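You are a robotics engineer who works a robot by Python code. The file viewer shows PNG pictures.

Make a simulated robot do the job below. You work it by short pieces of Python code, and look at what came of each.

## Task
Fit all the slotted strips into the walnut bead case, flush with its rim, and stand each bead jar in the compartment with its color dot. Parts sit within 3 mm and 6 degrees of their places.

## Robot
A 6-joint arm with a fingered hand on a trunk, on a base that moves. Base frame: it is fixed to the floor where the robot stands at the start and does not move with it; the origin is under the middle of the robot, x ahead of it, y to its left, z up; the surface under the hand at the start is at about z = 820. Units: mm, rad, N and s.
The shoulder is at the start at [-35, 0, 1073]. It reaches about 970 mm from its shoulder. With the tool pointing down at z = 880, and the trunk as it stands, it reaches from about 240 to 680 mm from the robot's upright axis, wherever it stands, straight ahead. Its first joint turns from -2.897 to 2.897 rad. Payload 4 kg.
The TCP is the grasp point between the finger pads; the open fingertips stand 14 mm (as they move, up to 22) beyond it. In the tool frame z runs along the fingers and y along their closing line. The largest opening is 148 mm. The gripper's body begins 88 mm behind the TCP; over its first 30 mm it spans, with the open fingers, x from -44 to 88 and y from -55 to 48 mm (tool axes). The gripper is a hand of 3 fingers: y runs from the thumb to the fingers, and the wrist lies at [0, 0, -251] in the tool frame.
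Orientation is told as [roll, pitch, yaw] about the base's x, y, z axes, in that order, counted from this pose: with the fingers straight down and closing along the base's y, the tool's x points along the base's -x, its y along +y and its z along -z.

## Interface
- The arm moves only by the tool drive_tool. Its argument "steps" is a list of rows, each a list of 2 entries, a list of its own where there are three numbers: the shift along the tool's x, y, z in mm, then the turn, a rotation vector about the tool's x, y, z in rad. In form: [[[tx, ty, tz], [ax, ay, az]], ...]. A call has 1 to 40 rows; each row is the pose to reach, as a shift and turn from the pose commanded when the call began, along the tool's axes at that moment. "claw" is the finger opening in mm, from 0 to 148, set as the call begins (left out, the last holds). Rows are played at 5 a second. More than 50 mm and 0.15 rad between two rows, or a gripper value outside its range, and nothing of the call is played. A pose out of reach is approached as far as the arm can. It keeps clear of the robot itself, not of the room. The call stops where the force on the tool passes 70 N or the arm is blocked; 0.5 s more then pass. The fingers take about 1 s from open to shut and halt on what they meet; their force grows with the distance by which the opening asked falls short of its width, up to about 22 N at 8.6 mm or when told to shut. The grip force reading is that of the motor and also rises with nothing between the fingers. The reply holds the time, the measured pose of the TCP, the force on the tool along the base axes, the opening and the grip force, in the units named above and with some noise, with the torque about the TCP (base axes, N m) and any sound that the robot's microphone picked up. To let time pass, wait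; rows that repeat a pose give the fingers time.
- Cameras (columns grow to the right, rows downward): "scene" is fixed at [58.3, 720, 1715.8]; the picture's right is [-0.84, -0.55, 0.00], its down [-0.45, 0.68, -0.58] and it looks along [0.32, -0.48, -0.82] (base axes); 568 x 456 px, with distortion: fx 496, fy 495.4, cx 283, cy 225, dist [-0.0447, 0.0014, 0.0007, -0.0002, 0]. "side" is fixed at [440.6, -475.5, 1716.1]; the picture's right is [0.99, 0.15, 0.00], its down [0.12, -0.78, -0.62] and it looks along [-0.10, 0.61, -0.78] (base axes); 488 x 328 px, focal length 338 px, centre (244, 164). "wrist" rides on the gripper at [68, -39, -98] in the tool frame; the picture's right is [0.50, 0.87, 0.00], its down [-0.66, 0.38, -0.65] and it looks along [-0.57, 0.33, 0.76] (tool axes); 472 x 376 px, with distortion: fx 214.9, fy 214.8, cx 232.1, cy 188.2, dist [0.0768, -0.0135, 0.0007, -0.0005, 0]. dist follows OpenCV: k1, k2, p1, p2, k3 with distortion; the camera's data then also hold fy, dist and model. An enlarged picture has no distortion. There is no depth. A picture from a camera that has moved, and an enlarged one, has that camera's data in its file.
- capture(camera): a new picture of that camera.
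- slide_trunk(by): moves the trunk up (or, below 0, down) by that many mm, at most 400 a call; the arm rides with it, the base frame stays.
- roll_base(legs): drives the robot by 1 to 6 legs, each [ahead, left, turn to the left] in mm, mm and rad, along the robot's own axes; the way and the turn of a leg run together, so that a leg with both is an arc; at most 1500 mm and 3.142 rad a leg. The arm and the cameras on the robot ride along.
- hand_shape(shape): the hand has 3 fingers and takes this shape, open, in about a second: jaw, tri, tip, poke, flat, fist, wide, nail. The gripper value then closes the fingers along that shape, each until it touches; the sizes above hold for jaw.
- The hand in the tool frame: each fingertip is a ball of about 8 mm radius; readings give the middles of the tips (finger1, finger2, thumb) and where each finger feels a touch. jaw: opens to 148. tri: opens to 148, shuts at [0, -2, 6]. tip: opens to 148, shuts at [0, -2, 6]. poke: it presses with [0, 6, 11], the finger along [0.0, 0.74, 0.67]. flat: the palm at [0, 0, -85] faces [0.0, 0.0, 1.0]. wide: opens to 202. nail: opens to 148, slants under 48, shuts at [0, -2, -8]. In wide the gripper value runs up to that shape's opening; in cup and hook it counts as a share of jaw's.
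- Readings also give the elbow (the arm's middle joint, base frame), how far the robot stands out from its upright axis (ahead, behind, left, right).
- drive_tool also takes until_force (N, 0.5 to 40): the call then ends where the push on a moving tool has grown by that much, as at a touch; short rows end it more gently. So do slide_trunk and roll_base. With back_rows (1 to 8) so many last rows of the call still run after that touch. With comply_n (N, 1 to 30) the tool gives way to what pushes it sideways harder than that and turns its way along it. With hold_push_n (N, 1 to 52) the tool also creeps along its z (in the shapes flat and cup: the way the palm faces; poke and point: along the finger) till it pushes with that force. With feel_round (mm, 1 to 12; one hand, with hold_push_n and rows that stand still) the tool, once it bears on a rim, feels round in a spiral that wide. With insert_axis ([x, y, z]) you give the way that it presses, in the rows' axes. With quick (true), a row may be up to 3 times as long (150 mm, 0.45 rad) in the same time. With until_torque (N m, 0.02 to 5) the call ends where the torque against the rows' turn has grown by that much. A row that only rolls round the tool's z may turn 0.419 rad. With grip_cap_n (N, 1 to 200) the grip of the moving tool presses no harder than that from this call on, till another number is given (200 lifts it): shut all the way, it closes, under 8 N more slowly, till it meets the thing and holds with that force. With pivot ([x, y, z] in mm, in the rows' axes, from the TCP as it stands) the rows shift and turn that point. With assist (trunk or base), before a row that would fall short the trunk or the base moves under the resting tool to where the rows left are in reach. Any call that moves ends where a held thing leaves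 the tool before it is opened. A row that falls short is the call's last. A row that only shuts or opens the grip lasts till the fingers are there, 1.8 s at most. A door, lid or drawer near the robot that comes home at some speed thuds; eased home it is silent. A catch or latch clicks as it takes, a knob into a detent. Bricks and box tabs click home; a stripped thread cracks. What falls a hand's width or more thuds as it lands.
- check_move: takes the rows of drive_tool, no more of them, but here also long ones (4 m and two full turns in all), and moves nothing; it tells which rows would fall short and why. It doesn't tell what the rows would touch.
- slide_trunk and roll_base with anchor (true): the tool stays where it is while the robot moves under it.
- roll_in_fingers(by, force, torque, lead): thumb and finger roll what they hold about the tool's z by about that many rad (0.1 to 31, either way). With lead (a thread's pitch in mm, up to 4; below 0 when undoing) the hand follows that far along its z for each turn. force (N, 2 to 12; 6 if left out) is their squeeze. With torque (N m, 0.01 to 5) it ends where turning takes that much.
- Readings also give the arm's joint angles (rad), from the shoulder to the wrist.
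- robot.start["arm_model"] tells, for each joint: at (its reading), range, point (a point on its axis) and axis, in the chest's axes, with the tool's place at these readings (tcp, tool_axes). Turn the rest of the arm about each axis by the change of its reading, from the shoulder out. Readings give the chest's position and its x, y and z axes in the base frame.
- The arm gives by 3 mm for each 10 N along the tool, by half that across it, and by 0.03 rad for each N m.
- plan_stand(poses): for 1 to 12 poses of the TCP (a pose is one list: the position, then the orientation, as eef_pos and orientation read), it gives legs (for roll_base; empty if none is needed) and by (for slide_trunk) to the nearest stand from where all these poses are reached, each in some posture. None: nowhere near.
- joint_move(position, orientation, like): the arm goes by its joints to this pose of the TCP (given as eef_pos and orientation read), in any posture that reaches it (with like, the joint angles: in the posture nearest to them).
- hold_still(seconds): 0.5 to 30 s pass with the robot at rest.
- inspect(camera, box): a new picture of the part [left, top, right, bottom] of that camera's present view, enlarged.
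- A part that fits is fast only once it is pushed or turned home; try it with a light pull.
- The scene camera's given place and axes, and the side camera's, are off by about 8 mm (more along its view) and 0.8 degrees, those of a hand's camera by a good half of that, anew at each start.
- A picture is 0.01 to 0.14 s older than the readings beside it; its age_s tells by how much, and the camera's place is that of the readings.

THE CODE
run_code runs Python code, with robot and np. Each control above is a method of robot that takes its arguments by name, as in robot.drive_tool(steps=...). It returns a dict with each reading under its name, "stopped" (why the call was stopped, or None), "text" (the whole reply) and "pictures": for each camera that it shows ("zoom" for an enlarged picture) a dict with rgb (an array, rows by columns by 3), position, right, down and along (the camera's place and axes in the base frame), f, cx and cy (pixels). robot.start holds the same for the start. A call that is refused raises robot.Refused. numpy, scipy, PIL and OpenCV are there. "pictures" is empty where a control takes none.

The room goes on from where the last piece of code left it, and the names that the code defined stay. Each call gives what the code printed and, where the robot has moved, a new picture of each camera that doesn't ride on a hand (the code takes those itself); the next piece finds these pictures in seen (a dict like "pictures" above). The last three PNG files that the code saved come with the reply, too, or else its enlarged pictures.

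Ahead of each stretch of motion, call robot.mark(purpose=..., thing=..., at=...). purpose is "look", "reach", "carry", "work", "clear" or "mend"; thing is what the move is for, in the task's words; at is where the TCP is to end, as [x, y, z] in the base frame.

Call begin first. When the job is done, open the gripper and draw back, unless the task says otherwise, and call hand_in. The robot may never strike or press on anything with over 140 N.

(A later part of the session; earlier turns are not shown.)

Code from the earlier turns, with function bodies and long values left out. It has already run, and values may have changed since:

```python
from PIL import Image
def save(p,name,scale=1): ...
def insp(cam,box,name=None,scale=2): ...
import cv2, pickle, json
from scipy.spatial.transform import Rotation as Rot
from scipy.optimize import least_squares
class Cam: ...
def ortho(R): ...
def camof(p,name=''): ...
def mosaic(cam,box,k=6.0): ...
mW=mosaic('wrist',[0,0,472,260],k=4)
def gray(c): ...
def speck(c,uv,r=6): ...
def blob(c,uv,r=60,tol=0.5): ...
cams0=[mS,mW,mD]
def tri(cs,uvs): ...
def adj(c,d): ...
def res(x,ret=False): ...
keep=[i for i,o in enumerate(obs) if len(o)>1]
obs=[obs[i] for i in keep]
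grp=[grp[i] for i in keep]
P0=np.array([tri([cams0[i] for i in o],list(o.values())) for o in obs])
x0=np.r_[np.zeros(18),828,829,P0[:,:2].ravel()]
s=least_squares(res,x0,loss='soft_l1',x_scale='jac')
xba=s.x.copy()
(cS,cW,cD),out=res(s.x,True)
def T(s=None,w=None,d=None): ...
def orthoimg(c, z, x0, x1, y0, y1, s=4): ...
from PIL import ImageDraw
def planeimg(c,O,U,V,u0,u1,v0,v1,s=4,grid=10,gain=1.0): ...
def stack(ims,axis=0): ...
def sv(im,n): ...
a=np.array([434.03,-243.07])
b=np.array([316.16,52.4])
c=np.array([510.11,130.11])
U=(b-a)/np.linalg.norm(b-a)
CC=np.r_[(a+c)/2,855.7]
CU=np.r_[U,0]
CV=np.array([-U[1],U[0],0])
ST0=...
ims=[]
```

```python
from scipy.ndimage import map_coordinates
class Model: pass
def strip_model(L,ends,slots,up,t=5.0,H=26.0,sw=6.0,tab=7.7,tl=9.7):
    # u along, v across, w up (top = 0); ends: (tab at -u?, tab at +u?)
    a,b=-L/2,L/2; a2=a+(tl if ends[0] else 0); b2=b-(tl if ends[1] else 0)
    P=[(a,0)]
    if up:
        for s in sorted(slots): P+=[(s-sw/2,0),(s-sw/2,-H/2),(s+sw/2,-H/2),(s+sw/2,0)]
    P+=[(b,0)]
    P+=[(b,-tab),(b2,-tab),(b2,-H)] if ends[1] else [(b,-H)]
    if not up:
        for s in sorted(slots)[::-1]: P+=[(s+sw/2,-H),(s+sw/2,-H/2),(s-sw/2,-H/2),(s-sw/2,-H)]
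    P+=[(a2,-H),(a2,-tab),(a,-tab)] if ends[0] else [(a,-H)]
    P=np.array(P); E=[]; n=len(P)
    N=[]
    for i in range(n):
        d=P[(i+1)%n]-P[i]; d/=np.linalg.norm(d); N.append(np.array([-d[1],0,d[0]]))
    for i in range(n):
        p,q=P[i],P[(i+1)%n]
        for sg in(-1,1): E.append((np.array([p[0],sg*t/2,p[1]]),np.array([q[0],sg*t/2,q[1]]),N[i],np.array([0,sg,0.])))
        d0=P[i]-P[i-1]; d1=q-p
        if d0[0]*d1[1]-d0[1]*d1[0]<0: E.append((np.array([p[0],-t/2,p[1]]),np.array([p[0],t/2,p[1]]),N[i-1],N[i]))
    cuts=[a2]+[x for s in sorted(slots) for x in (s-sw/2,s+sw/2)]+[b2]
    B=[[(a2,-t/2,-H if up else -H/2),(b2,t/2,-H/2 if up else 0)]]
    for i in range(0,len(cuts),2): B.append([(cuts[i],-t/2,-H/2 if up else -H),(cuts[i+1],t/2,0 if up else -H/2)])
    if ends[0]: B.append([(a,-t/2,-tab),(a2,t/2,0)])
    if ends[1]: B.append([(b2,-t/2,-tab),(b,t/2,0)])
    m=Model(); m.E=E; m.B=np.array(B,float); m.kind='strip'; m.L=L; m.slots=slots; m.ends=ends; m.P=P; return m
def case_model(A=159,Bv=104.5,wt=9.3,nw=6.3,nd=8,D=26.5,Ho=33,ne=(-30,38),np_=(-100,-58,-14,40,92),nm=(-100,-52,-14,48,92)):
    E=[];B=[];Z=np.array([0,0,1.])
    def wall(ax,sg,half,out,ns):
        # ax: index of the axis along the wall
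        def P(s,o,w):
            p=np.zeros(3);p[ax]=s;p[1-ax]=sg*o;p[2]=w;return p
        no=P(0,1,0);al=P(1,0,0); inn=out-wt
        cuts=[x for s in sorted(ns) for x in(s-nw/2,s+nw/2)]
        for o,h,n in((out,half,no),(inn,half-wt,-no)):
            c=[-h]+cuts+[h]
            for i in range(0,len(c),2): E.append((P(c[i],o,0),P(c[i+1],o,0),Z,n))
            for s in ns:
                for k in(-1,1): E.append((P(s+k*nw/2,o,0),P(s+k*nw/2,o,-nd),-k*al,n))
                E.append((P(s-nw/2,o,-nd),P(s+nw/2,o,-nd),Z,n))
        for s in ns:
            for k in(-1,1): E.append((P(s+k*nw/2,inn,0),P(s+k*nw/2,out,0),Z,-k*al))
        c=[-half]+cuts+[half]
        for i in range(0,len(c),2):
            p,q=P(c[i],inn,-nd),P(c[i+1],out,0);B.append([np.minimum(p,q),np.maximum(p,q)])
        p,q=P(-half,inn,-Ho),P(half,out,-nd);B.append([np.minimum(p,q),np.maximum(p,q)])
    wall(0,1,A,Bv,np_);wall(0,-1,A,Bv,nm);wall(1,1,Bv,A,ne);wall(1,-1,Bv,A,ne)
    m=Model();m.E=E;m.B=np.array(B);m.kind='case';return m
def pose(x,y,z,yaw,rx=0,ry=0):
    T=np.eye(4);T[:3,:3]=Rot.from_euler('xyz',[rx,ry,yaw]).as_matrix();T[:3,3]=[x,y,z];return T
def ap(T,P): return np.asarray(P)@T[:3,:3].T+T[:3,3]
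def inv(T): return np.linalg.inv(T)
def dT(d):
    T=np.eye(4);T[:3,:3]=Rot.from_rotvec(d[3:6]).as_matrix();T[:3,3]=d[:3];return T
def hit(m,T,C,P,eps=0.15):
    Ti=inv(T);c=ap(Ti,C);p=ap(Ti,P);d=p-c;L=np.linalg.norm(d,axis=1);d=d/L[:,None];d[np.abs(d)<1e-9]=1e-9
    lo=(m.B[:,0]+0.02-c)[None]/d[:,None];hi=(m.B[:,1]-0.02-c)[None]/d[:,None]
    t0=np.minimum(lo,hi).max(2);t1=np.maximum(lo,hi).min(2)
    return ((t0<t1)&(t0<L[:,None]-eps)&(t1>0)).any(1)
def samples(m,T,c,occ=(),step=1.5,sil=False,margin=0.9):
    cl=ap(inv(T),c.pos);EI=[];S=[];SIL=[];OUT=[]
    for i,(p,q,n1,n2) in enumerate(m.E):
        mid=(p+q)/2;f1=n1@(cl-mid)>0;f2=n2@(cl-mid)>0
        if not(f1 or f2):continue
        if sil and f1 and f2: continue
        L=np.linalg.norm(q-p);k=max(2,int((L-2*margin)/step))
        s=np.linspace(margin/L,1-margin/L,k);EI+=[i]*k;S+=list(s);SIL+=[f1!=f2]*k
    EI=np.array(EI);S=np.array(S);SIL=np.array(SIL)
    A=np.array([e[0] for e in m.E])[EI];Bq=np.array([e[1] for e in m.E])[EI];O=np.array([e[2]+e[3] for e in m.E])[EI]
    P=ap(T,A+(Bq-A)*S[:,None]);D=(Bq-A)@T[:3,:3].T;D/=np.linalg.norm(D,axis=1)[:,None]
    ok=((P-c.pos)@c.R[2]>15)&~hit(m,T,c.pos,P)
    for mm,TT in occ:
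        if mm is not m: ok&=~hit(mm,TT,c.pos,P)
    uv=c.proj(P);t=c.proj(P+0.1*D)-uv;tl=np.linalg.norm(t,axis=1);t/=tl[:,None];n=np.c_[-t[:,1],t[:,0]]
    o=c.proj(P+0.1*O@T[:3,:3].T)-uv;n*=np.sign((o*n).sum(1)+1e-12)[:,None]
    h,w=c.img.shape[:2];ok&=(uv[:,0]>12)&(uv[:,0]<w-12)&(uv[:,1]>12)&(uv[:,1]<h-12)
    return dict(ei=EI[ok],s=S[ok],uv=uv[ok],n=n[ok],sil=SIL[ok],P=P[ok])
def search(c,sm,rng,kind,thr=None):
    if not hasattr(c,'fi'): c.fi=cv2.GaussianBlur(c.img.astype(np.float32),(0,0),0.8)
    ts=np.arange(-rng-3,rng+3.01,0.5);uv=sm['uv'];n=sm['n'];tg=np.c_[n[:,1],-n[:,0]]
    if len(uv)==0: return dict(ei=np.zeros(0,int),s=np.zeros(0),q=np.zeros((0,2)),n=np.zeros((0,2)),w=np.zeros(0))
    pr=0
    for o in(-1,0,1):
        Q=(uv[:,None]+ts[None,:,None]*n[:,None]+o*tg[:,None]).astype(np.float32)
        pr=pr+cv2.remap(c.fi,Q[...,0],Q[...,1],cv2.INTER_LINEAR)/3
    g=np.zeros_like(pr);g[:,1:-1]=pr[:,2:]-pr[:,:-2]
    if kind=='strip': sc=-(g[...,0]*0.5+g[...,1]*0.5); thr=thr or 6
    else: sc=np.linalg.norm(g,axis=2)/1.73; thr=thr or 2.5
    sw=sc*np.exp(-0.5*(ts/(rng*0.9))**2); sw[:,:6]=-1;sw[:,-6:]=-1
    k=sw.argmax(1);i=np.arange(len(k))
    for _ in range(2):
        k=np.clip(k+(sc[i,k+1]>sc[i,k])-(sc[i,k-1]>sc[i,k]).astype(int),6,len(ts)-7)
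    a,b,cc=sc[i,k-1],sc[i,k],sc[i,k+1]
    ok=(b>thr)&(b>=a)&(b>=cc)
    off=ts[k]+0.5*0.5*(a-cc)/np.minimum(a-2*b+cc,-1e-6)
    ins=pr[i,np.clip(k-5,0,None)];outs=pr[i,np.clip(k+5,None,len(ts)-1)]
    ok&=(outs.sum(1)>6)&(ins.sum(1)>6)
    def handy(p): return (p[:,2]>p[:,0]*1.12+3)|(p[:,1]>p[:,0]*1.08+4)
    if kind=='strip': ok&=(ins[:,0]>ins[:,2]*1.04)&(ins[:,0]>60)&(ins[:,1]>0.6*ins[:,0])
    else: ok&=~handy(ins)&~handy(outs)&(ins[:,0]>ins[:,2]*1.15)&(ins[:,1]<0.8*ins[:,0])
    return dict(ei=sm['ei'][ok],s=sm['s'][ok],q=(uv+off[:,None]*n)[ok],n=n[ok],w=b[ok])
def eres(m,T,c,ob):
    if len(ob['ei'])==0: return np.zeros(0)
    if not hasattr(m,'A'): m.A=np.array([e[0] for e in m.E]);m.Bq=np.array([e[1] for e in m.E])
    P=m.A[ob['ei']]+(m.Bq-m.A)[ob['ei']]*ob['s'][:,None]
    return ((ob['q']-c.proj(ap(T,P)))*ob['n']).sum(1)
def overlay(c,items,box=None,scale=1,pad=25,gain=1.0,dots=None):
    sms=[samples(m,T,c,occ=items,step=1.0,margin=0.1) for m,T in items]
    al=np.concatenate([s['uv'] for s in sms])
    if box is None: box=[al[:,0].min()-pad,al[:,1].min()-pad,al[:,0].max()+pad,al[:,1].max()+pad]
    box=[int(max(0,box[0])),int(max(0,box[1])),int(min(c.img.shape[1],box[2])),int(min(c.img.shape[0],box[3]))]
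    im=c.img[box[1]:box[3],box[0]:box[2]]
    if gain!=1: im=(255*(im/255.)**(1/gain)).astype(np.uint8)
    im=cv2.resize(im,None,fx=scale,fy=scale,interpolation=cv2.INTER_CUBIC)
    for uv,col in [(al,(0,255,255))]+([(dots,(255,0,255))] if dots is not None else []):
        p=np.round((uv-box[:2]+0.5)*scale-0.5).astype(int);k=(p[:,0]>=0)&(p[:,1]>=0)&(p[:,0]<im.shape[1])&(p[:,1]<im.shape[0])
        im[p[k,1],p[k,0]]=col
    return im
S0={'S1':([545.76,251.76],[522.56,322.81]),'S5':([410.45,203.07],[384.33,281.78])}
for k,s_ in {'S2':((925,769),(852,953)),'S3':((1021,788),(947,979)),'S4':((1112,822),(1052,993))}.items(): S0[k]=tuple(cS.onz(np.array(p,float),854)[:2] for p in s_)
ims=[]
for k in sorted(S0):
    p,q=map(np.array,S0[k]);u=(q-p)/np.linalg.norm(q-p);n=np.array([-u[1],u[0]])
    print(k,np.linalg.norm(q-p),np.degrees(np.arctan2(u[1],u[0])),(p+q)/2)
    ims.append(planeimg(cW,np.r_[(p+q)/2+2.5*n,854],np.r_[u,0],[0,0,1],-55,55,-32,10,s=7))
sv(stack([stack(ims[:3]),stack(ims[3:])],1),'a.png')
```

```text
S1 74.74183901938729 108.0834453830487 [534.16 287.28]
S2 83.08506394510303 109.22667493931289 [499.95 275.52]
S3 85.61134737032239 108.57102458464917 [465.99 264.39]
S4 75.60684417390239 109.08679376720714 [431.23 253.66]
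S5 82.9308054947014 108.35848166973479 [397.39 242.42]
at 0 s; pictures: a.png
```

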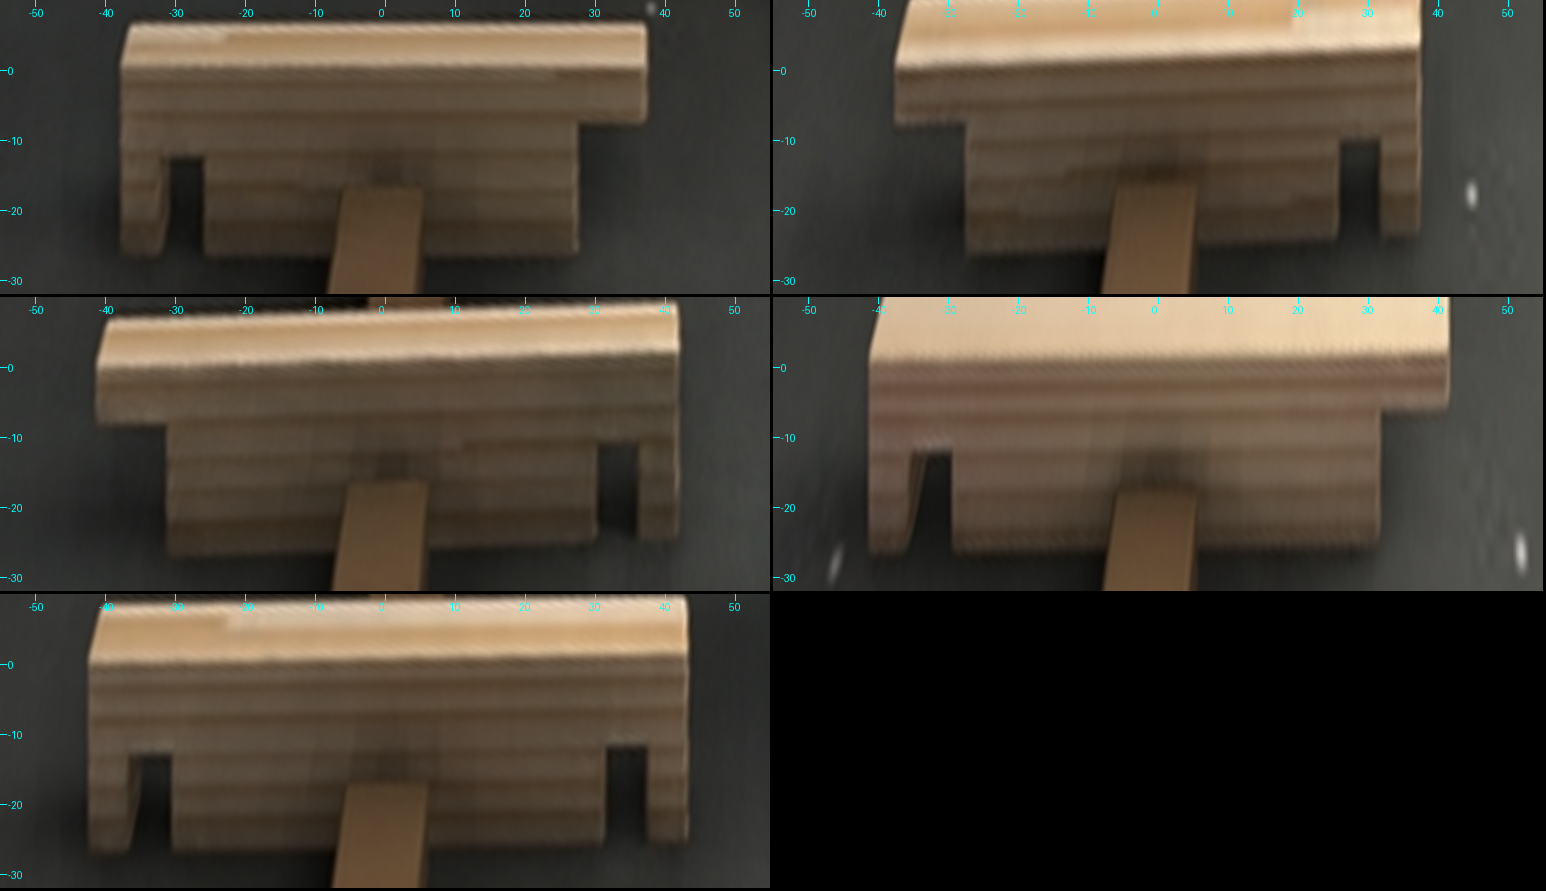

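```python
shape0=dict(A=159.2,Bv=104.6,wt=9.3,nw=6.3,t=5.2,H=26.5,sw=6.0,tab=7.7,tl=9.8,gap=0.2,ov=8.5,
  e0=-30.1,e1=37.9,f0=-100.,f1=-14.,f2=92.,p0=-58.,p1=40.,m0=-52.,m1=48.,c0=14.)
def build(s):
    kw=dict(t=s['t'],H=s['H'],sw=s['sw'],tab=s['tab'],tl=s['tl'])
    np_=(s['f0'],s['p0'],s['f1'],s['p1'],s['f2']);nm=(s['f0'],s['m0'],s['f1'],s['m1'],s['f2'])
    M={'case':case_model(s['A'],s['Bv'],s['wt'],s['nw'],ne=(s['e0'],s['e1']),np_=np_,nm=nm)}
    LA=2*(s['A']-s['gap']);hb=s['Bv']-s['gap']
    M['L1']=strip_model(LA,(1,1),[-x for x in nm+(s['c0'],)],True,**kw)
    M['L2']=strip_model(LA,(1,1),list(np_+(s['c0'],)),True,**kw)
    for k,sg in(('M1',1),('M2',-1),('M3',1)): M[k]=strip_model(2*hb,(1,1),[sg*s['e0'],sg*s['e1']],False,**kw)
    Lp=hb-s['e1']+s['ov'];Lm=hb+s['e0']+s['ov'];Lc=s['e1']-s['e0']+2*s['ov']
    M['S1']=strip_model(Lp,(0,1),[-Lp/2+s['ov']],False,**kw);M['S4']=strip_model(Lp,(1,0),[Lp/2-s['ov']],False,**kw)
    M['S5']=strip_model(Lm,(0,1),[-Lm/2+s['ov']],False,**kw);M['S2']=strip_model(Lm,(1,0),[Lm/2-s['ov']],False,**kw)
    M['S3']=strip_model(Lc,(0,0),[-Lc/2+s['ov'],Lc/2-s['ov']],False,**kw)
    return M
shape=dict(shape0);MOD=build(shape)
PO={'case':pose(*CC,np.radians(111.75))}
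for k,(p,q) in {**ST0,**S0}.items():
    p=np.array(p);q=np.array(q);PO[k]=pose(*(p+q)/2,854,np.radians(108.2))
names=list(PO);sk=list(shape)
camd=xba[:18].copy()
def joint_iter(rng):
    global camd,shape,MOD,PO
    cs=[adj(cams0[i],camd[6*i:6*i+6]) for i in range(3)]
    items=[(MOD[k],PO[k]) for k in names];OB={}
    for i,c in enumerate(cs):
        for k in names:
            if k=='case' and i==1: continue
            sm=samples(MOD[k],PO[k],c,occ=items,sil=(k!='case'),step=2.0)
            OB[i,k]=search(c,sm,rng,MOD[k].kind)
    pts=np.array([tri([cs[i] for i in o],list(o.values())) for o in obs])
    def f(x,ret=False):
        cs=[adj(cams0[i],x[6*i:6*i+6]) for i in range(3)]
        sh=dict(zip(sk,x[18:18+len(sk)]));M=build(sh);o=18+len(sk)
        P={k:PO[k]@dT(x[o+6*j:o+6*j+6]) for j,k in enumerate(names)}
        R={key:eres(M[key[1]],P[key[1]],cs[key[0]],ob) for key,ob in OB.items()}
        if ret: return cs,sh,M,P,R
        r=[v/0.7 for v in R.values()]
        sig=np.r_[[5,5,5,.008,.008,.008],[2.5,2.5,2.5,.005,.005,.005],[5,5,5,.008,.008,.008]]
        r.append(x[:18]/sig)
        r.append((x[18:o]-np.array([shape0[k] for k in sk]))/1.0)
        zs=np.array([P[k][2,3] for k in names[1:]]);r.append((zs-zs.mean())/0.05)
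        r.append(np.array([P[k][2,0] for k in names])/0.0002); r.append([P['case'][2,1]/0.0002]); r.append(np.array([P[k][2,1] for k in names[1:]])/0.02)
        for ob_ in obs:
            X=tri([cs[i] for i in ob_],list(ob_.values())); r+= [(cs[i].proj(X)-ob_[i])/0.3 for i in ob_]
        return np.concatenate(r)
    x=np.r_[camd,[shape[k] for k in sk],np.zeros(6*len(names))]
    for it in range(3):
        r=f(x);st=np.r_[np.tile([.01]*3+[1e-5]*3,3),[.01]*len(sk),np.tile([.01]*3+[1e-4]*3,len(names))]
        J=np.stack([(f(x+np.eye(len(x))[j]*st[j])-r)/st[j] for j in range(len(x))],1) if it==0 else J
        ne=sum(len(o['ei']) for o in OB.values());w=np.ones(len(r));w[:ne]=1/(1+(r[:ne]/(rng*0.35))**2)
        x=x-np.linalg.solve(J.T@(J*w[:,None]),J.T@(w*r))
    cs,shape,MOD,PO,R=f(x,True);camd=x[:18]
    return cs,R,OB
for rng in(6,4,3,2.5):
    cs,R,OB=joint_iter(rng);a=np.concatenate(list(R.values()));print(rng,len(a),np.median(np.abs(a)))
cS,cW,cD=cs
print(camd.reshape(3,6)*[1,1,1,57.3,57.3,57.3]);print({k:round(v,2) for k,v in shape.items()})
def show(T): return np.r_[T[:3,3],np.degrees(Rot.from_matrix(T[:3,:3]).as_euler('xyz'))].round(2)
for k in names: print(k,show(PO[k]),[ (len(R[i,k]),round(np.median(np.abs(R[i,k])),2)) for i in range(3) if (i,k) in R])
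items=[(MOD[k],PO[k]) for k in names]
sv(overlay(cW,items[1:],scale=1.8),'a.png');sv(overlay(cD,items[:1],scale=1.6,gain=1.4),'b.png')
```

```text
6 7185 0.1272312720697164
4 7159 0.11102520693075937
3 7102 0.10435062228740541
2.5 7064 0.10252315709200227
[[ 5.69  2.27 -0.62  0.56  0.39  0.65]
 [-1.4  -1.49 -0.17 -0.37 -0.53 -0.22]
 [-0.1   3.7   1.32 -0.09 -0.05  0.31]]
{'A': np.float64(159.41), 'Bv': np.float64(104.47), 'wt': np.float64(9.58), 'nw': np.float64(6.24), 't': np.float64(4.45), 'H': np.float64(27.31), 'sw': np.float64(6.25), 'tab': np.float64(8.64), 'tl': np.float64(9.91), 'gap': np.float64(0.53), 'ov': np.float64(8.86), 'e0': np.float64(-29.91), 'e1': np.float64(37.91), 'f0': np.float64(-99.77), 'f1': np.float64(-14.02), 'f2': np.float64(91.7), 'p0': np.float64(-57.84), 'p1': np.float64(39.87), 'm0': np.float64(-51.94), 'm1': np.float64(47.81), 'c0': np.float64(13.91)}
case [472.18 -55.75 857.74  -0.     0.   111.76] [(712, np.float64(0.37)), (1101, np.float64(0.26))]
L1 [556.01 477.61 855.9    0.11  -0.   108.04] [(351, np.float64(0.08)), (359, np.float64(0.09)), (333, np.float64(0.07))]
L2 [518.09 465.35 855.89   0.33  -0.   108.03] [(345, np.float64(0.09)), (352, np.float64(0.07)), (329, np.float64(0.06))]
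M1 [457.11 497.91 855.95   0.31   0.   108.01] [(214, np.float64(0.08)), (217, np.float64(0.06)), (204, np.float64(0.08))]
M2 [411.58 483.1  855.93   0.38   0.   108.02] [(216, np.float64(0.07)), (212, np.float64(0.07)), (203, np.float64(0.07))]
M3 [366.09 468.31 855.9    0.37   0.   108.  ] [(214, np.float64(0.09)), (208, np.float64(0.1)), (204, np.float64(0.05))]
S1 [534.24 287.   855.91   0.22  -0.   108.07] [(84, np.float64(0.07)), (83, np.float64(0.1)), (73, np.float64(0.05))]
S5 [397.64 242.56 855.92   0.36   0.   108.05] [(94, np.float64(0.08)), (98, np.float64(0.08)), (86, np.float64(0.07))]
S2 [500.05 275.99 855.91   0.14  -0.   108.03] [(84, np.float64(0.07)), (77, np.float64(0.11)), (61, np.float64(0.07))]
S3 [465.93 264.82 855.92   0.29  -0.   108.04] [(103, np.float64(0.07)), (103, np.float64(0.11)), (90, np.float64(0.09))]
S4 [431.74 253.77 855.92   0.41  -0.   108.01] [(92, np.float64(0.1)), (91, np.float64(0.1)), (71, np.float64(0.09))]
at 0 s; pictures: a.png, b.png
```

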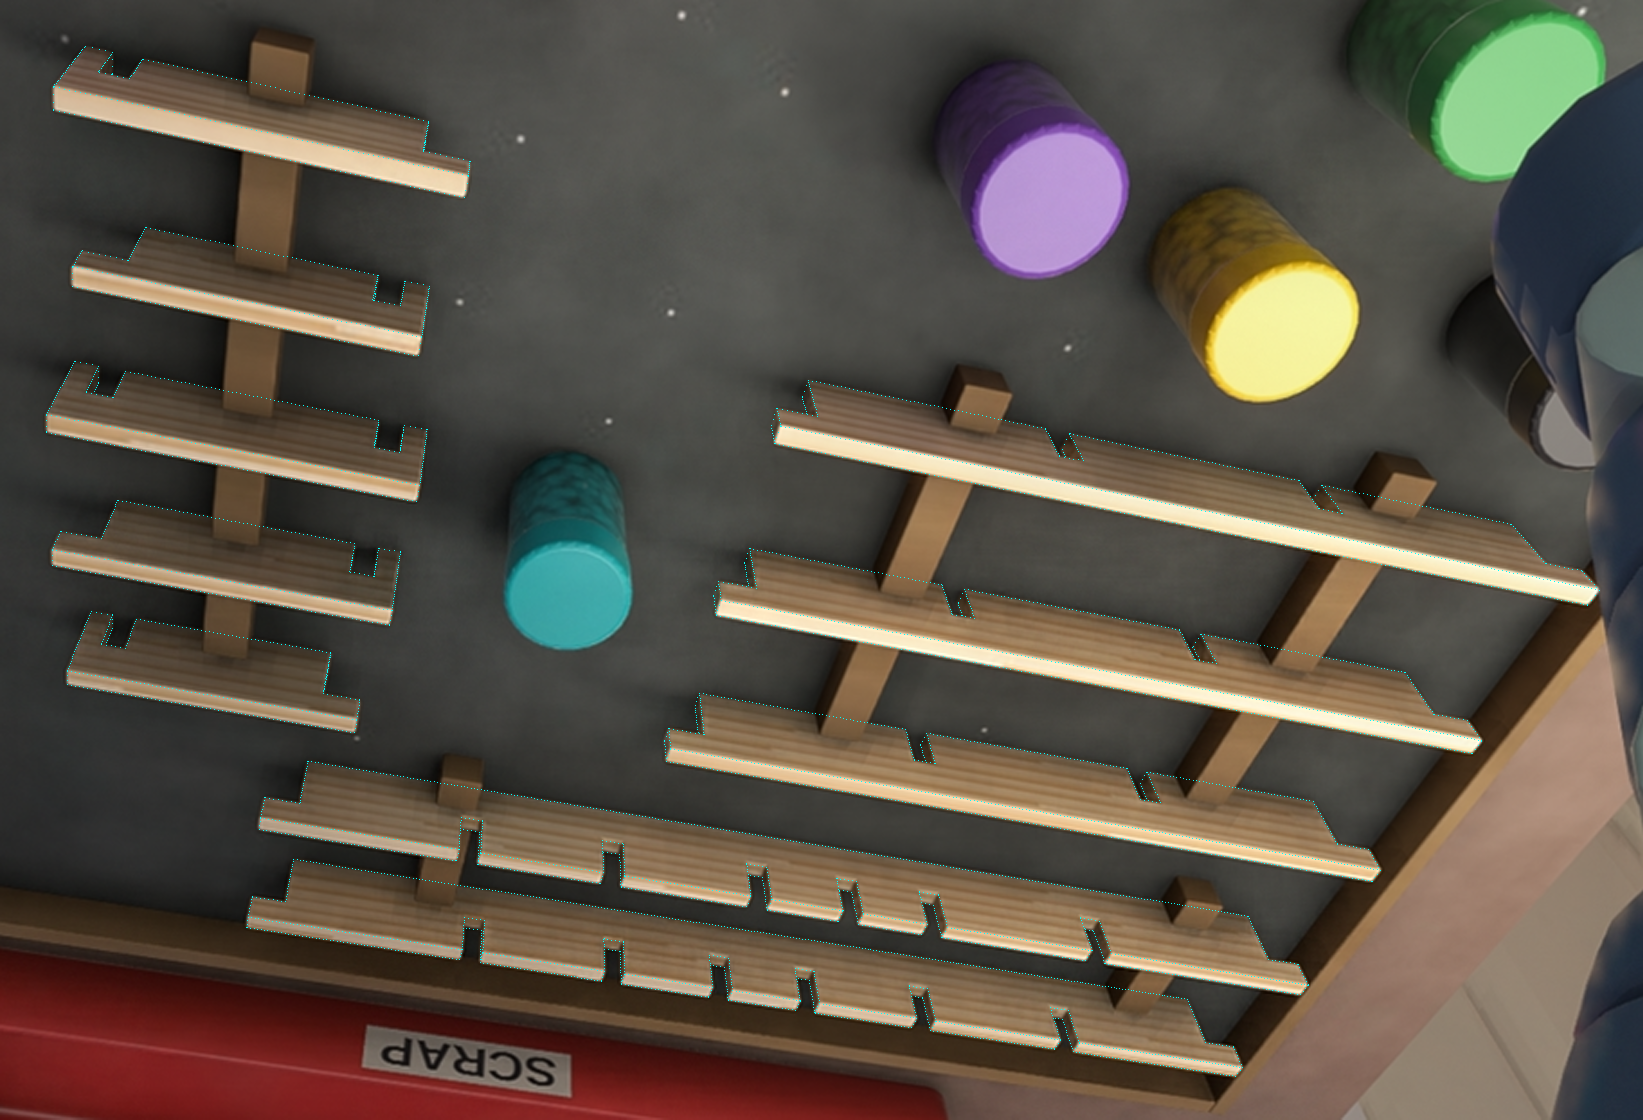

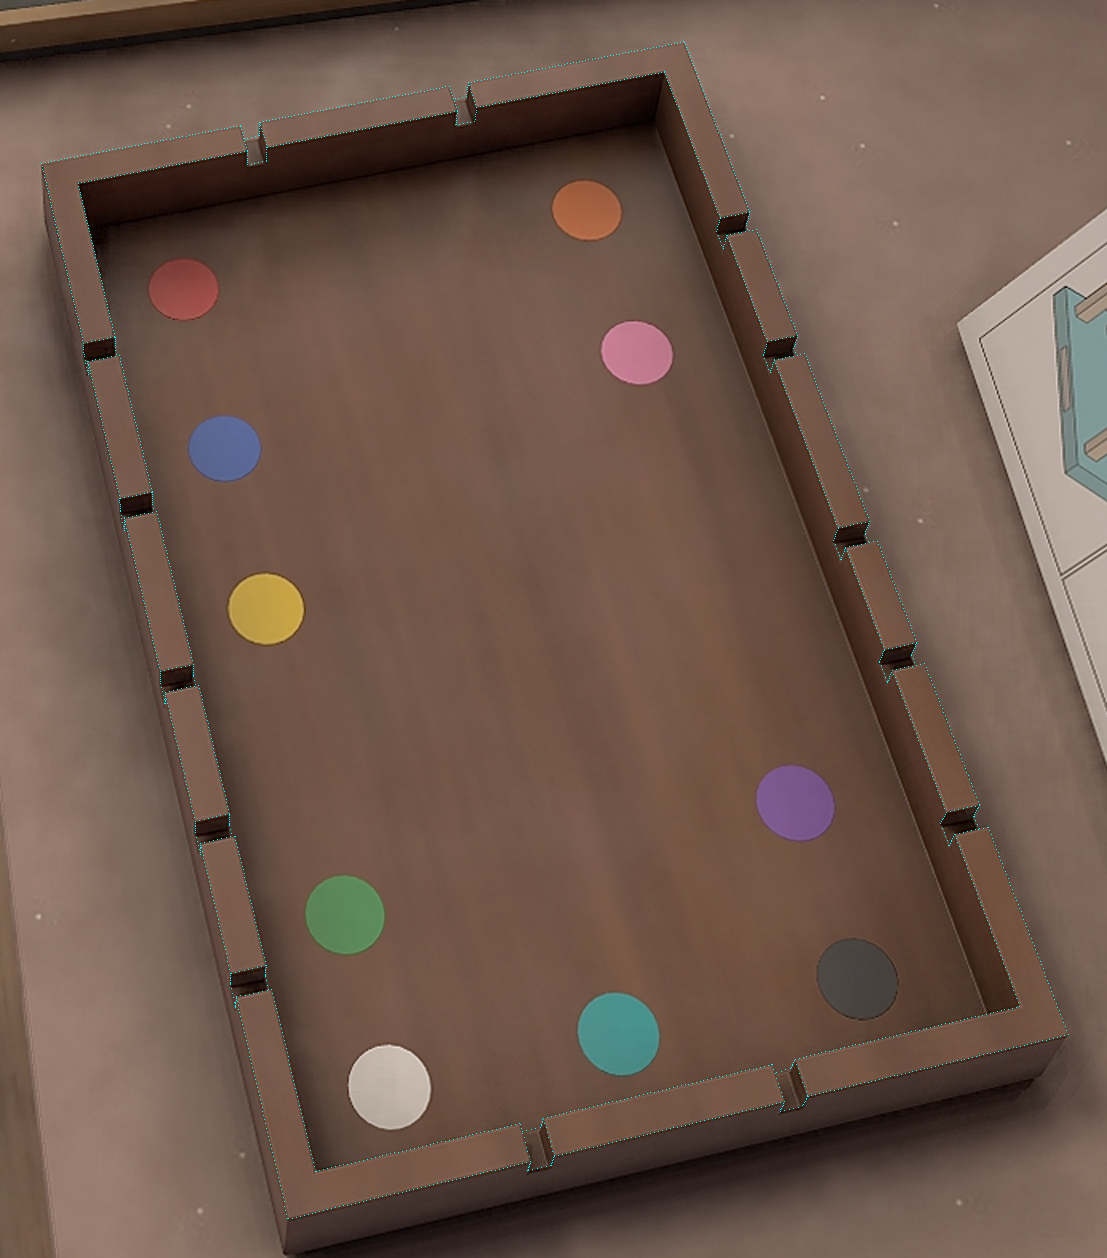

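```python
JS={'blue':((1456,840),(286,558)),'pink':((1309,1048),(308,415)),'teal':((879,1037),(539,343)),'red':((1438,1271),(185,339)),'purple':((1125,1301),(333,275)),
'yellow':((1025,1451),None),'white':((1293,1448),(219,247)),'green':((1165,1551),(255,195)),'black':((944,1680),None),'orange':((1215,1827),(181,120))}
for k,(s_,d_) in JS.items():
    print(k,T(s_,None,d_)[0] if d_ else '',cS.onz(np.array(s_,float),873))
# card corners from the plain pictures
def rawcam(name,i):
    c=adj(camof(robot.start['pictures'][name]),camd[6*i:6*i+6]);return c
rS,rD=rawcam('scene',0),rawcam('side',2)
for s_,d_ in(((248,143),(326,217)),((178,42),(407,157))):
    P=tri([rS,rD],[s_,d_]);print(P,ap(inv(PO['case']),P))
R0=np.diag([-1.,1,-1])
def Tfrom(pos,ori):
    T=np.eye(4);T[:3,:3]=Rot.from_euler('xyz',ori).as_matrix()@R0;T[:3,3]=pos;return T
def Ttool(x,y,z,psi): return Tfrom([x,y,z],[0,0,psi])
def toolshow(T): return np.r_[T[:3,3],np.degrees(Rot.from_matrix(T[:3,:3]@R0).as_euler('xyz'))].round(2)
CMD=Tfrom(robot.start['eef_pos'],robot.start['orientation'])
def rowsof(Ts,base=None):
    B=inv(CMD if base is None else base);return [[(B@T)[:3,3].tolist(),Rot.from_matrix((B@T)[:3,:3]).as_rotvec().tolist()] for T in Ts]
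for nm,Tq in {'L2':Ttool(529,431,853,np.radians(-72)),'L1a':Ttool(571,432,853,np.radians(108)),'L1b':Ttool(546,509,853,np.radians(108)),'M1':Ttool(457,498,853,np.radians(-72)),'org':Ttool(215,535,873,0),'blue':Ttool(325,160,873,0),'white':Ttool(455,-199,873,0),'red':Ttool(360,35,873,0)}.items():
    print(nm,robot.check_move(steps=rowsof([Tq]))['text'])
```

```text
blue [331.95 167.87 872.7 ] [331.56 168.   873.  ]
pink [327.96 268.46 872.92] [327.85 268.48 873.  ]
teal [449.76 344.58 872.14] [449.25 344.95 873.  ]
red [249.16 315.22 872.17] [248.83 315.58 873.  ]
purple [325.32 379.58 872.71] [325.13 379.67 873.  ]
yellow  [321.36 438.59 873.  ]
white [254.47 392.04 872.61] [253.99 392.09 873.  ]
green [267.99 441.04 871.93] [267.65 441.38 873.  ]
black  [298.67 510.18 873.  ]
orange [209.72 501.62 872.08] [209.18 501.75 873.  ]
[606.23  61.95 828.34] [  59.62 -168.14  -29.41]
[ 744.71  102.33 1084.81] [  45.77 -311.73  227.05]
L2 every row is in reach
fingertips at the last pose, as now bent (base frame): [[546.0, 512.0, 846.0], [590.0, 377.0, 847.0], [451.0, 406.0, 847.0]]
L1a would fall short: row 1 (row 1: the arm is stretched; short by 27.0 mm and 0.14 rad; no clear posture reaches the last pose from here; it does with the base 100.0 mm ahead and 0.0 to the left; it does with the tool turned by [0.157, -0.506, 0.0] rad about the base axes; with assist the robot looks for a place from which the rows are in reach)
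fingertips at the last pose, as now bent (base frame): [[554.0, 353.0, 847.0], [510.0, 488.0, 846.0], [649.0, 459.0, 846.0]]
L1b would fall short: row 1 (row 1: the arm is stretched; short by 66.0 mm and 0.332 rad; no clear posture reaches the last pose from here; it does with the base 200.0 mm ahead and 0.0 to the left; it does with the tool turned by [0.157, -0.506, 0.0] rad about the base axes; with assist the robot looks for a place from which the rows are in reach)
fingertips at the last pose, as now bent (base frame): [[529.0, 430.0, 847.0], [485.0, 565.0, 846.0], [624.0, 536.0, 846.0]]
M1 every row is in reach
fingertips at the last pose, as now bent (base frame): [[473.0, 579.0, 846.0], [518.0, 444.0, 847.0], [379.0, 473.0, 847.0]]
org every row is in reach
fingertips at the last pose, as now bent (base frame): [[143.0, 576.0, 867.0], [285.0, 576.0, 867.0], [215.0, 453.0, 867.0]]
blue every row is in reach
fingertips at the last pose, as now bent (base frame): [[255.0, 201.0, 867.0], [397.0, 202.0, 867.0], [326.0, 78.0, 867.0]]
white every row is in reach
fingertips at the last pose, as now bent (base frame): [[386.0, -157.0, 867.0], [528.0, -157.0, 867.0], [457.0, -280.0, 867.0]]
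red every row is in reach
fingertips at the last pose, as now bent (base frame): [[290.0, 76.0, 867.0], [432.0, 77.0, 867.0], [361.0, -47.0, 867.0]]
at 0 s; pictures: scene, side
```

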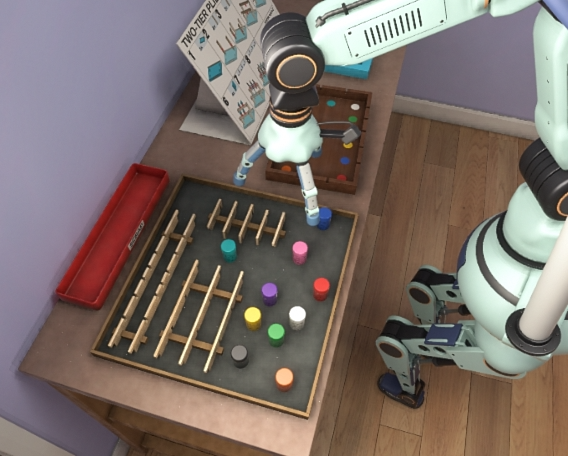

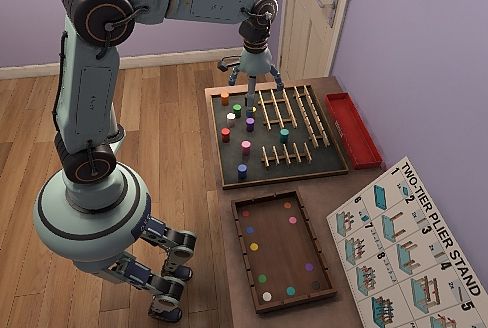

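```python
def cpt(u,v,w=0): return ap(PO['case'],[u,v,w])
d2r=np.radians
poses=[[546,509,853,0,0,d2r(108)],[546,509,930,0,0,d2r(108)],[*cpt(-125,-62,15),0,0,0],[*cpt(-125,-62,80),0,0,0],[*cpt(-33,-30,0),0,0,d2r(-68)],[210,501,873,0,0,0],[249,315,873,0,0,0],[332,168,873,0,0,0],[*cpt(120,66,15),0,0,0]]
print(robot.plan_stand(poses=[list(map(float,p)) for p in poses])['text'])
poses[0][:2]=[566,447];poses[1][:2]=[566,447]
print(robot.plan_stand(poses=[list(map(float,p)) for p in poses])['text'])
za=insp('scene',[300,230,500,430],'a.png');zb=insp('side',[110,180,270,328],'b.png')
```

```text
legs: None
by: None
legs: None
by: None
at 0 s; pictures: scene, side, a.png, b.png
```

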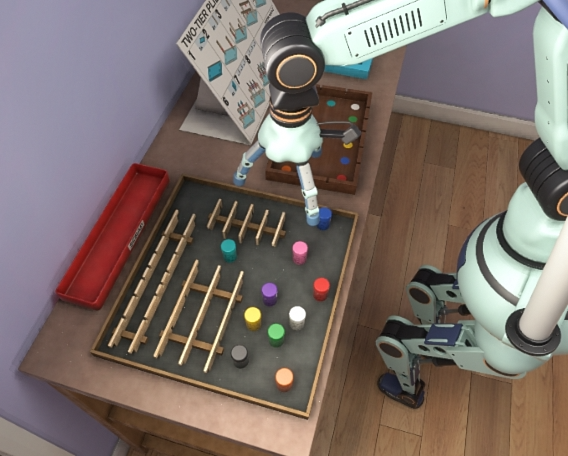

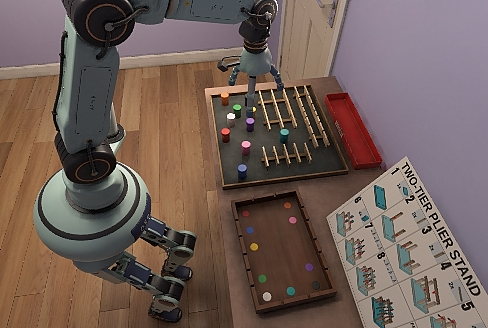

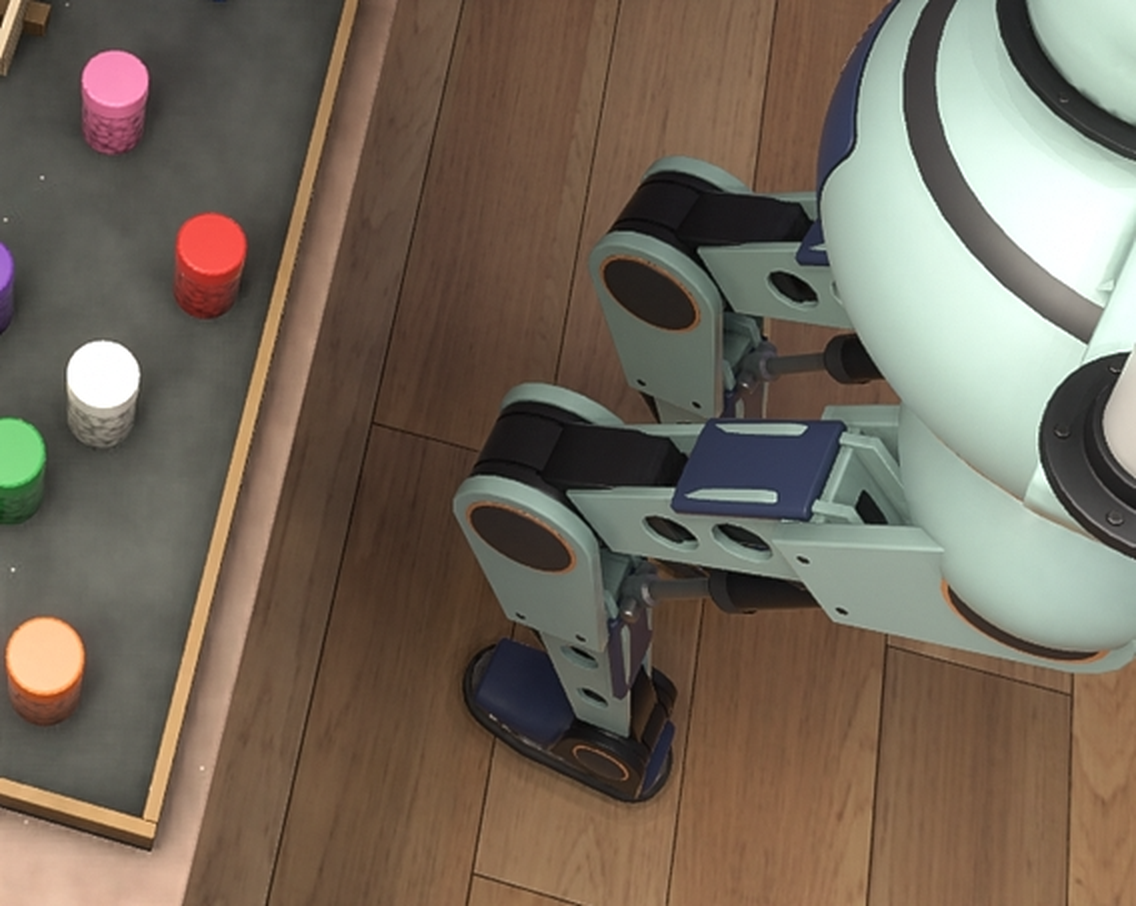

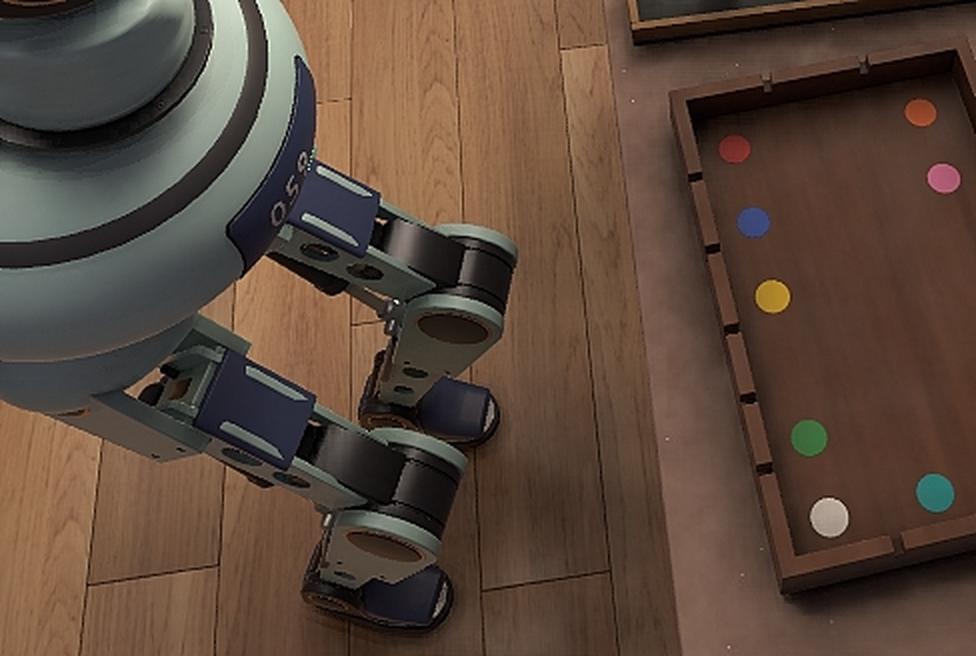

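```python
ca=adj(camof(za),camd[0:6]);cb=adj(camof(zb),camd[12:18])
nT=np.array([np.cos(d2r(18)),np.sin(d2r(18)),0])
for nm,a_,b_ in (('Lknee',(505,400),(505,238)),('Rtoe?',(470,680),(497,415))):
    P=tri([ca,cb],[np.array(a_)/2,np.array(b_)/2]);print(nm,P,P@nT,ca.proj(P)*2,cb.proj(P)*2)
for uv in((607,20),(683,650)):
    P=cb.onz(np.array(uv)/2,823);print('edge',P,P@nT)
for uv in((400,5),(186,900)):
    P=ca.onz(np.array(uv)/2,823);print('edge',P,P@nT)
for z in(750,850,950): 
    print(z,cb.onz(np.array([316,120])/2,z),ca.onz(np.array([820,160])/2,z))
def reach(Tq,bx=0,by=0,bh=0):
    B=pose(bx,by,0,bh);t=robot.check_move(steps=rowsof([inv(B)@Tq]))['text'];return 'ok' if t.startswith('every') else t.split('\n')[0][25:140]
for r in(690,700,710):
  for az in(0,35):
    print(r,az,reach(Ttool(r*np.cos(d2r(az)),r*np.sin(d2r(az)),853,d2r(-72))))
for r in(200,240,280,320):
    print(r,reach(Ttool(r*np.cos(d2r(40)),r*np.sin(d2r(40)),870,0)))
print(robot.plan_stand(poses=[[546,509,853,0,0,d2r(-72)]])['text'])
print(robot.plan_stand(poses=[[566,447,853,0,0,d2r(-72)],[576,-149,873,0,0,0]])['text'])
```

```text
Lknee [137.77 111.84 467.88] 165.5845774525236 [499.1  398.64] [501.05 238.33]
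Rtoe? [ 77.4  108.07   8.98] 107.00646584031794 [468.96 679.74] [496.3  415.07]
edge [255.96 126.54 823.  ] 282.53685542281096
edge [ 385.11 -279.27  823.  ] 279.9635749733127
edge [251.19 128.62 823.  ] 278.6387696370645
edge [121.48 535.74 823.  ] 281.08125124486355
750 [ 45.58  51.96 750.  ] [ 46.53  44.89 750.  ]
850 [ 86.4   -2.18 850.  ] [ 48.34 115.07 850.  ]
950 [127.22 -56.32 950.  ] [ 50.15 185.25 950.  ]
690 0 row 1: the arm is stretched; short by 5.0 mm and 0.017 rad; the last pose is in reach with the trunk moved by 50.0 
690 35 ok
700 0 row 1: the arm is stretched; short by 19.0 mm and 0.052 rad; no clear posture reaches the last pose from here; it d
700 35 row 1: the arm is stretched; short by 8.0 mm and 0.017 rad; the last pose is in reach with the trunk moved by 50.0 
710 0 row 1: the arm is stretched; short by 34.0 mm and 0.087 rad; no clear posture reaches the last pose from here; it d
710 35 row 1: the arm is stretched; short by 23.0 mm and 0.07 rad; no clear posture reaches the last pose from here; it do
200 row 1: joint 3 at its end (1 is at the shoulder); short by 52.0 mm and 0.0 rad; the last pose is in reach with the 
240 row 1: joint 3 at its end (1 is at the shoulder); short by 9.0 mm and 0.0 rad; the last pose is in reach with the t
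280 ok
320 ok
legs: [[225.0, 900.0, 0.0]]
by: 0.0
legs: [[0.0, 75.0, 0.0], [0.0, 0.0, -1.047]]
by: 0.0
at 0 s; pictures: scene, side
```

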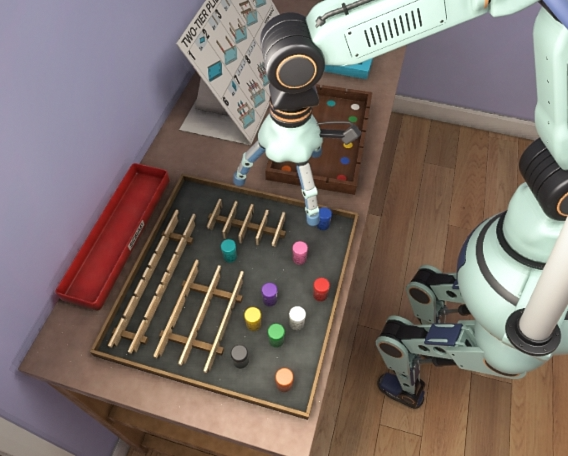

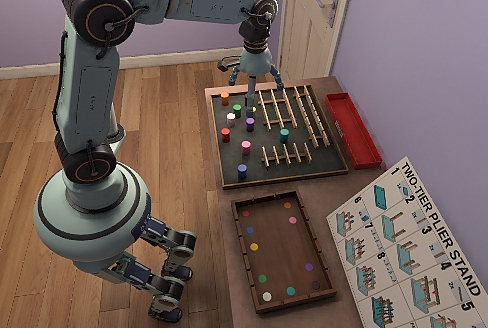

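```python
def ps(*P): return robot.plan_stand(poses=[[float(a) for a in p] for p in P])['text'].replace('\n',' ')
for p in ([700,0],[720,-100],[566,447],[578,411],[556,478],[400,600],[300,680],[200,750],[100,850],[600,-400]):
    print(p,ps([*p,853,0,0,d2r(-72)]))
Pm=None
from scipy.optimize import minimize
for nm,a_,b_ in (('hip',(1040,630),(75,413)),('knee disc',(522,537),(385,547))):
    f=lambda P:np.r_[ca.proj(P)-np.array(a_)/2,cb.proj(P*[1,-1,1]+[0,5.4,0])-np.array(b_)/2]
    s=least_squares(f,[0,150,600]);print(nm,s.x,s.fun)
```

```text
[700, 0] legs: [[75.0, -150.0, 0.0]] by: 0.0
[720, -100] legs: [[75.0, -150.0, 0.0]] by: 0.0
[566, 447] legs: [[225.0, 900.0, 0.0]] by: 0.0
[578, 411] legs: [[0.0, 75.0, 0.0], [0.0, 0.0, -0.524]] by: 0.0
[556, 478] legs: [[225.0, 900.0, 0.0]] by: 0.0
[400, 600] legs: [[-75.0, 300.0, 0.0]] by: 0.0
[300, 680] legs: [[-75.0, 300.0, 0.0]] by: 0.0
[200, 750] legs: [[-75.0, 300.0, 0.0]] by: 0.0
[100, 850] legs: [[-75.0, 300.0, 0.0]] by: 0.0
[600, -400] legs: [[75.0, -225.0, 0.0]] by: 0.0
hip [-167.38  105.23  522.33] [ -7.6    5.15  -5.04 -13.03]
knee disc [ 89.44 147.53 383.44] [-1.56  0.88 -0.94 -2.17]
at 0 s; pictures: scene, side
```

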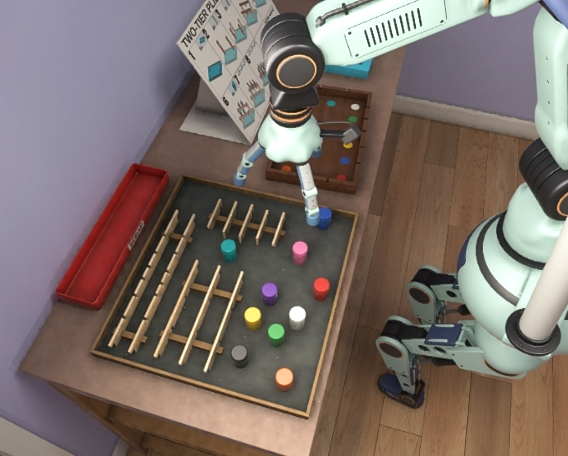

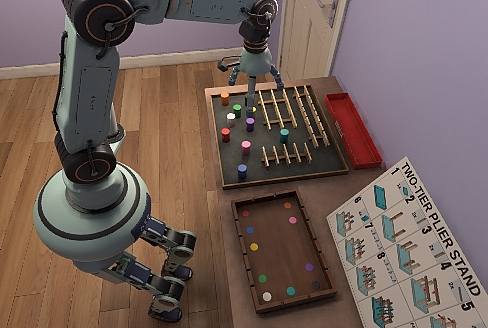

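```python
LOG=[]
def meas(r): return Tfrom(r['eef_pos'],r['orientation'])
def brief(r):
    return f"t={r['t']} pose={toolshow(meas(r))} F={r['force']} M={r['wrist_torque']} w={r['grip_width']} gf={r['gripper_force']} stop={r['stopped']}"
robot.mark(purpose='reach',thing='far long slotted strip',at=[334,403,1080])
r=robot.roll_base(legs=[[-14,122,0]])
print(r['text'])
CMD=meas(r)
for nm,Tq in {'L1-70':Ttool(578,411,853,d2r(108)),'L1-70up':Ttool(578,411,940,d2r(108)),'L1-31':Ttool(566,448,853,d2r(108)),'L1+33':Ttool(546,509,853,d2r(108)),'L1+33up':Ttool(546,509,920,d2r(108)),'black':Ttool(576,-149,930,0)}.items():
    print(nm,robot.check_move(steps=rowsof([Tq]))['text'].split('\n')[0])
```

```text
t: 1.8
eef_pos: [333.1, 402.3, 1079.6]
orientation: [0.001, -0.001, -0.003]
force: [-0.3, -0.5, -0.5]
wrist_torque: [0.01, 0.01, -0.02]
grip_width: 148.0
gripper_force: 0.0
shape: jaw
fingertips: [[70.9, 40.7, 5.7], [-71.1, 41.2, 5.7], [0.1, -82.5, 6.0]]
joint angles: [-0.702, 0.145, 0.0, 1.669, -0.117, 1.201, -0.834]
elbow: [82.2, 183.1, 1419.7]
trunk travel left (down, up): [-225.0, 92.0]
robot x, y, heading: [-9.7, 123.9, 0.001]
stands out: [430.0, 302.0, 339.0, 260.0]
chest position: [-78.7, 121.9, 1078.1]
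chest axes: [[0.9857, 0.0001, -0.1686], [0.0, 1.0, 0.0005], [0.1686, -0.0005, 0.9857]]
L1-70 every row is in reach
L1-70up every row is in reach
L1-31 every row is in reach
L1+33 every row is in reach
L1+33up every row is in reach
black every row is in reach
at 2 s; pictures: scene, side
```

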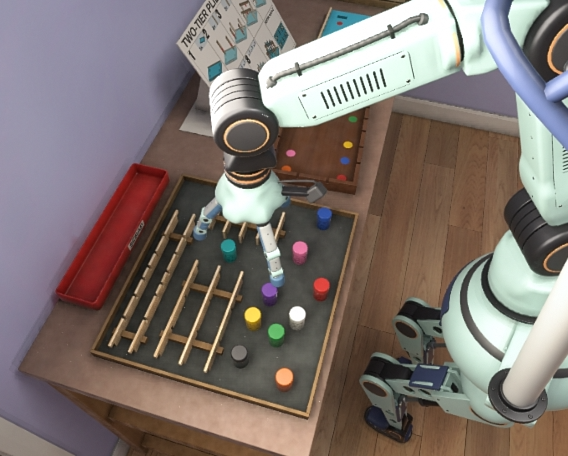

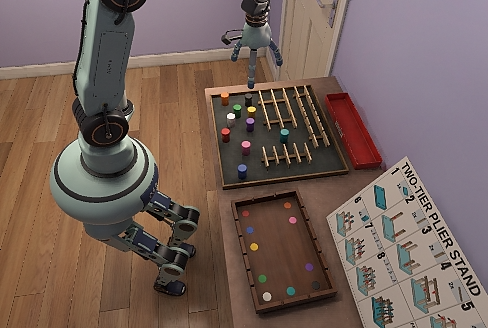

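```python
def camT(c):
    T=np.eye(4);T[:3,:3]=c.R.T;T[:3,3]=c.pos;return T
def withT(c,T):
    n=Cam(T[:3,3],T[:3,:3].T,c.f,c.cx,c.cy,c.img,c.name)
    if not hasattr(c,'fi'): c.fi=cv2.GaussianBlur(c.img.astype(np.float32),(0,0),0.8)
    n.fi=c.fi;return n
mW1=mosaic('wrist',[0,0,472,260],k=4)
rr=robot.capture(camera='wrist');print(rr['text'])
Ma=inv(Tfrom(robot.start['eef_pos'],robot.start['orientation']))@camT(mW);Mb=inv(meas(r))@camT(mW1)
np.set_printoptions(precision=4);print(Ma,Mb,sep='\n');np.set_printoptions(precision=2)
MOUNT=np.eye(4);MOUNT[:3,:3]=ortho(Ma[:3,:3]+Mb[:3,:3]);MOUNT[:3,3]=(Ma[:3,3]+Mb[:3,3])/2
HE=inv(camT(mW))@camT(cW)
def fitcam(c,items,rngs=(12,6,3,2.5)):
    Tc=camT(c)
    for rng in rngs:
        cc=withT(c,Tc);OB=[search(cc,samples(m,T,cc,occ=items,sil=m.kind=='strip',step=2.),rng,m.kind) for m,T in items]
        f=lambda x:np.concatenate([eres(m,T,withT(c,Tc@dT(x)),o) for (m,T),o in zip(items,OB)])
        s=least_squares(f,np.zeros(6),loss='cauchy',f_scale=rng*0.25,x_scale=[1,1,1,.003,.003,.003]);Tc=Tc@dT(s.x)
    return Tc,len(s.fun),np.median(np.abs(s.fun))
c1=withT(mW1,camT(mW1)@HE)
Tc,n,e=fitcam(c1,items[1:]);print(n,e,show(inv(camT(c1))@Tc),Tc[:3,3]-c1.pos)
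sv(overlay(withT(mW1,Tc),items,box=[0,0,1800,1000]),'a.png')
```

```text
taken
[[  0.5028  -0.6552  -0.5638  65.9874]
 [  0.8644   0.3815   0.3274 -38.2003]
 [  0.0006  -0.652    0.7582 -98.1043]
 [  0.       0.       0.       1.    ]]
[[  0.5026  -0.6542  -0.5651  68.1859]
 [  0.8645   0.3806   0.3282 -38.3057]
 [  0.0004  -0.6535   0.7569 -99.3066]
 [  0.       0.       0.       1.    ]]
1812 0.08094454453752782 [-1.1   0.76  1.17  0.11 -0.05 -0.02] [ 1.71 -0.29 -0.37]
at 2 s; pictures: a.png
```

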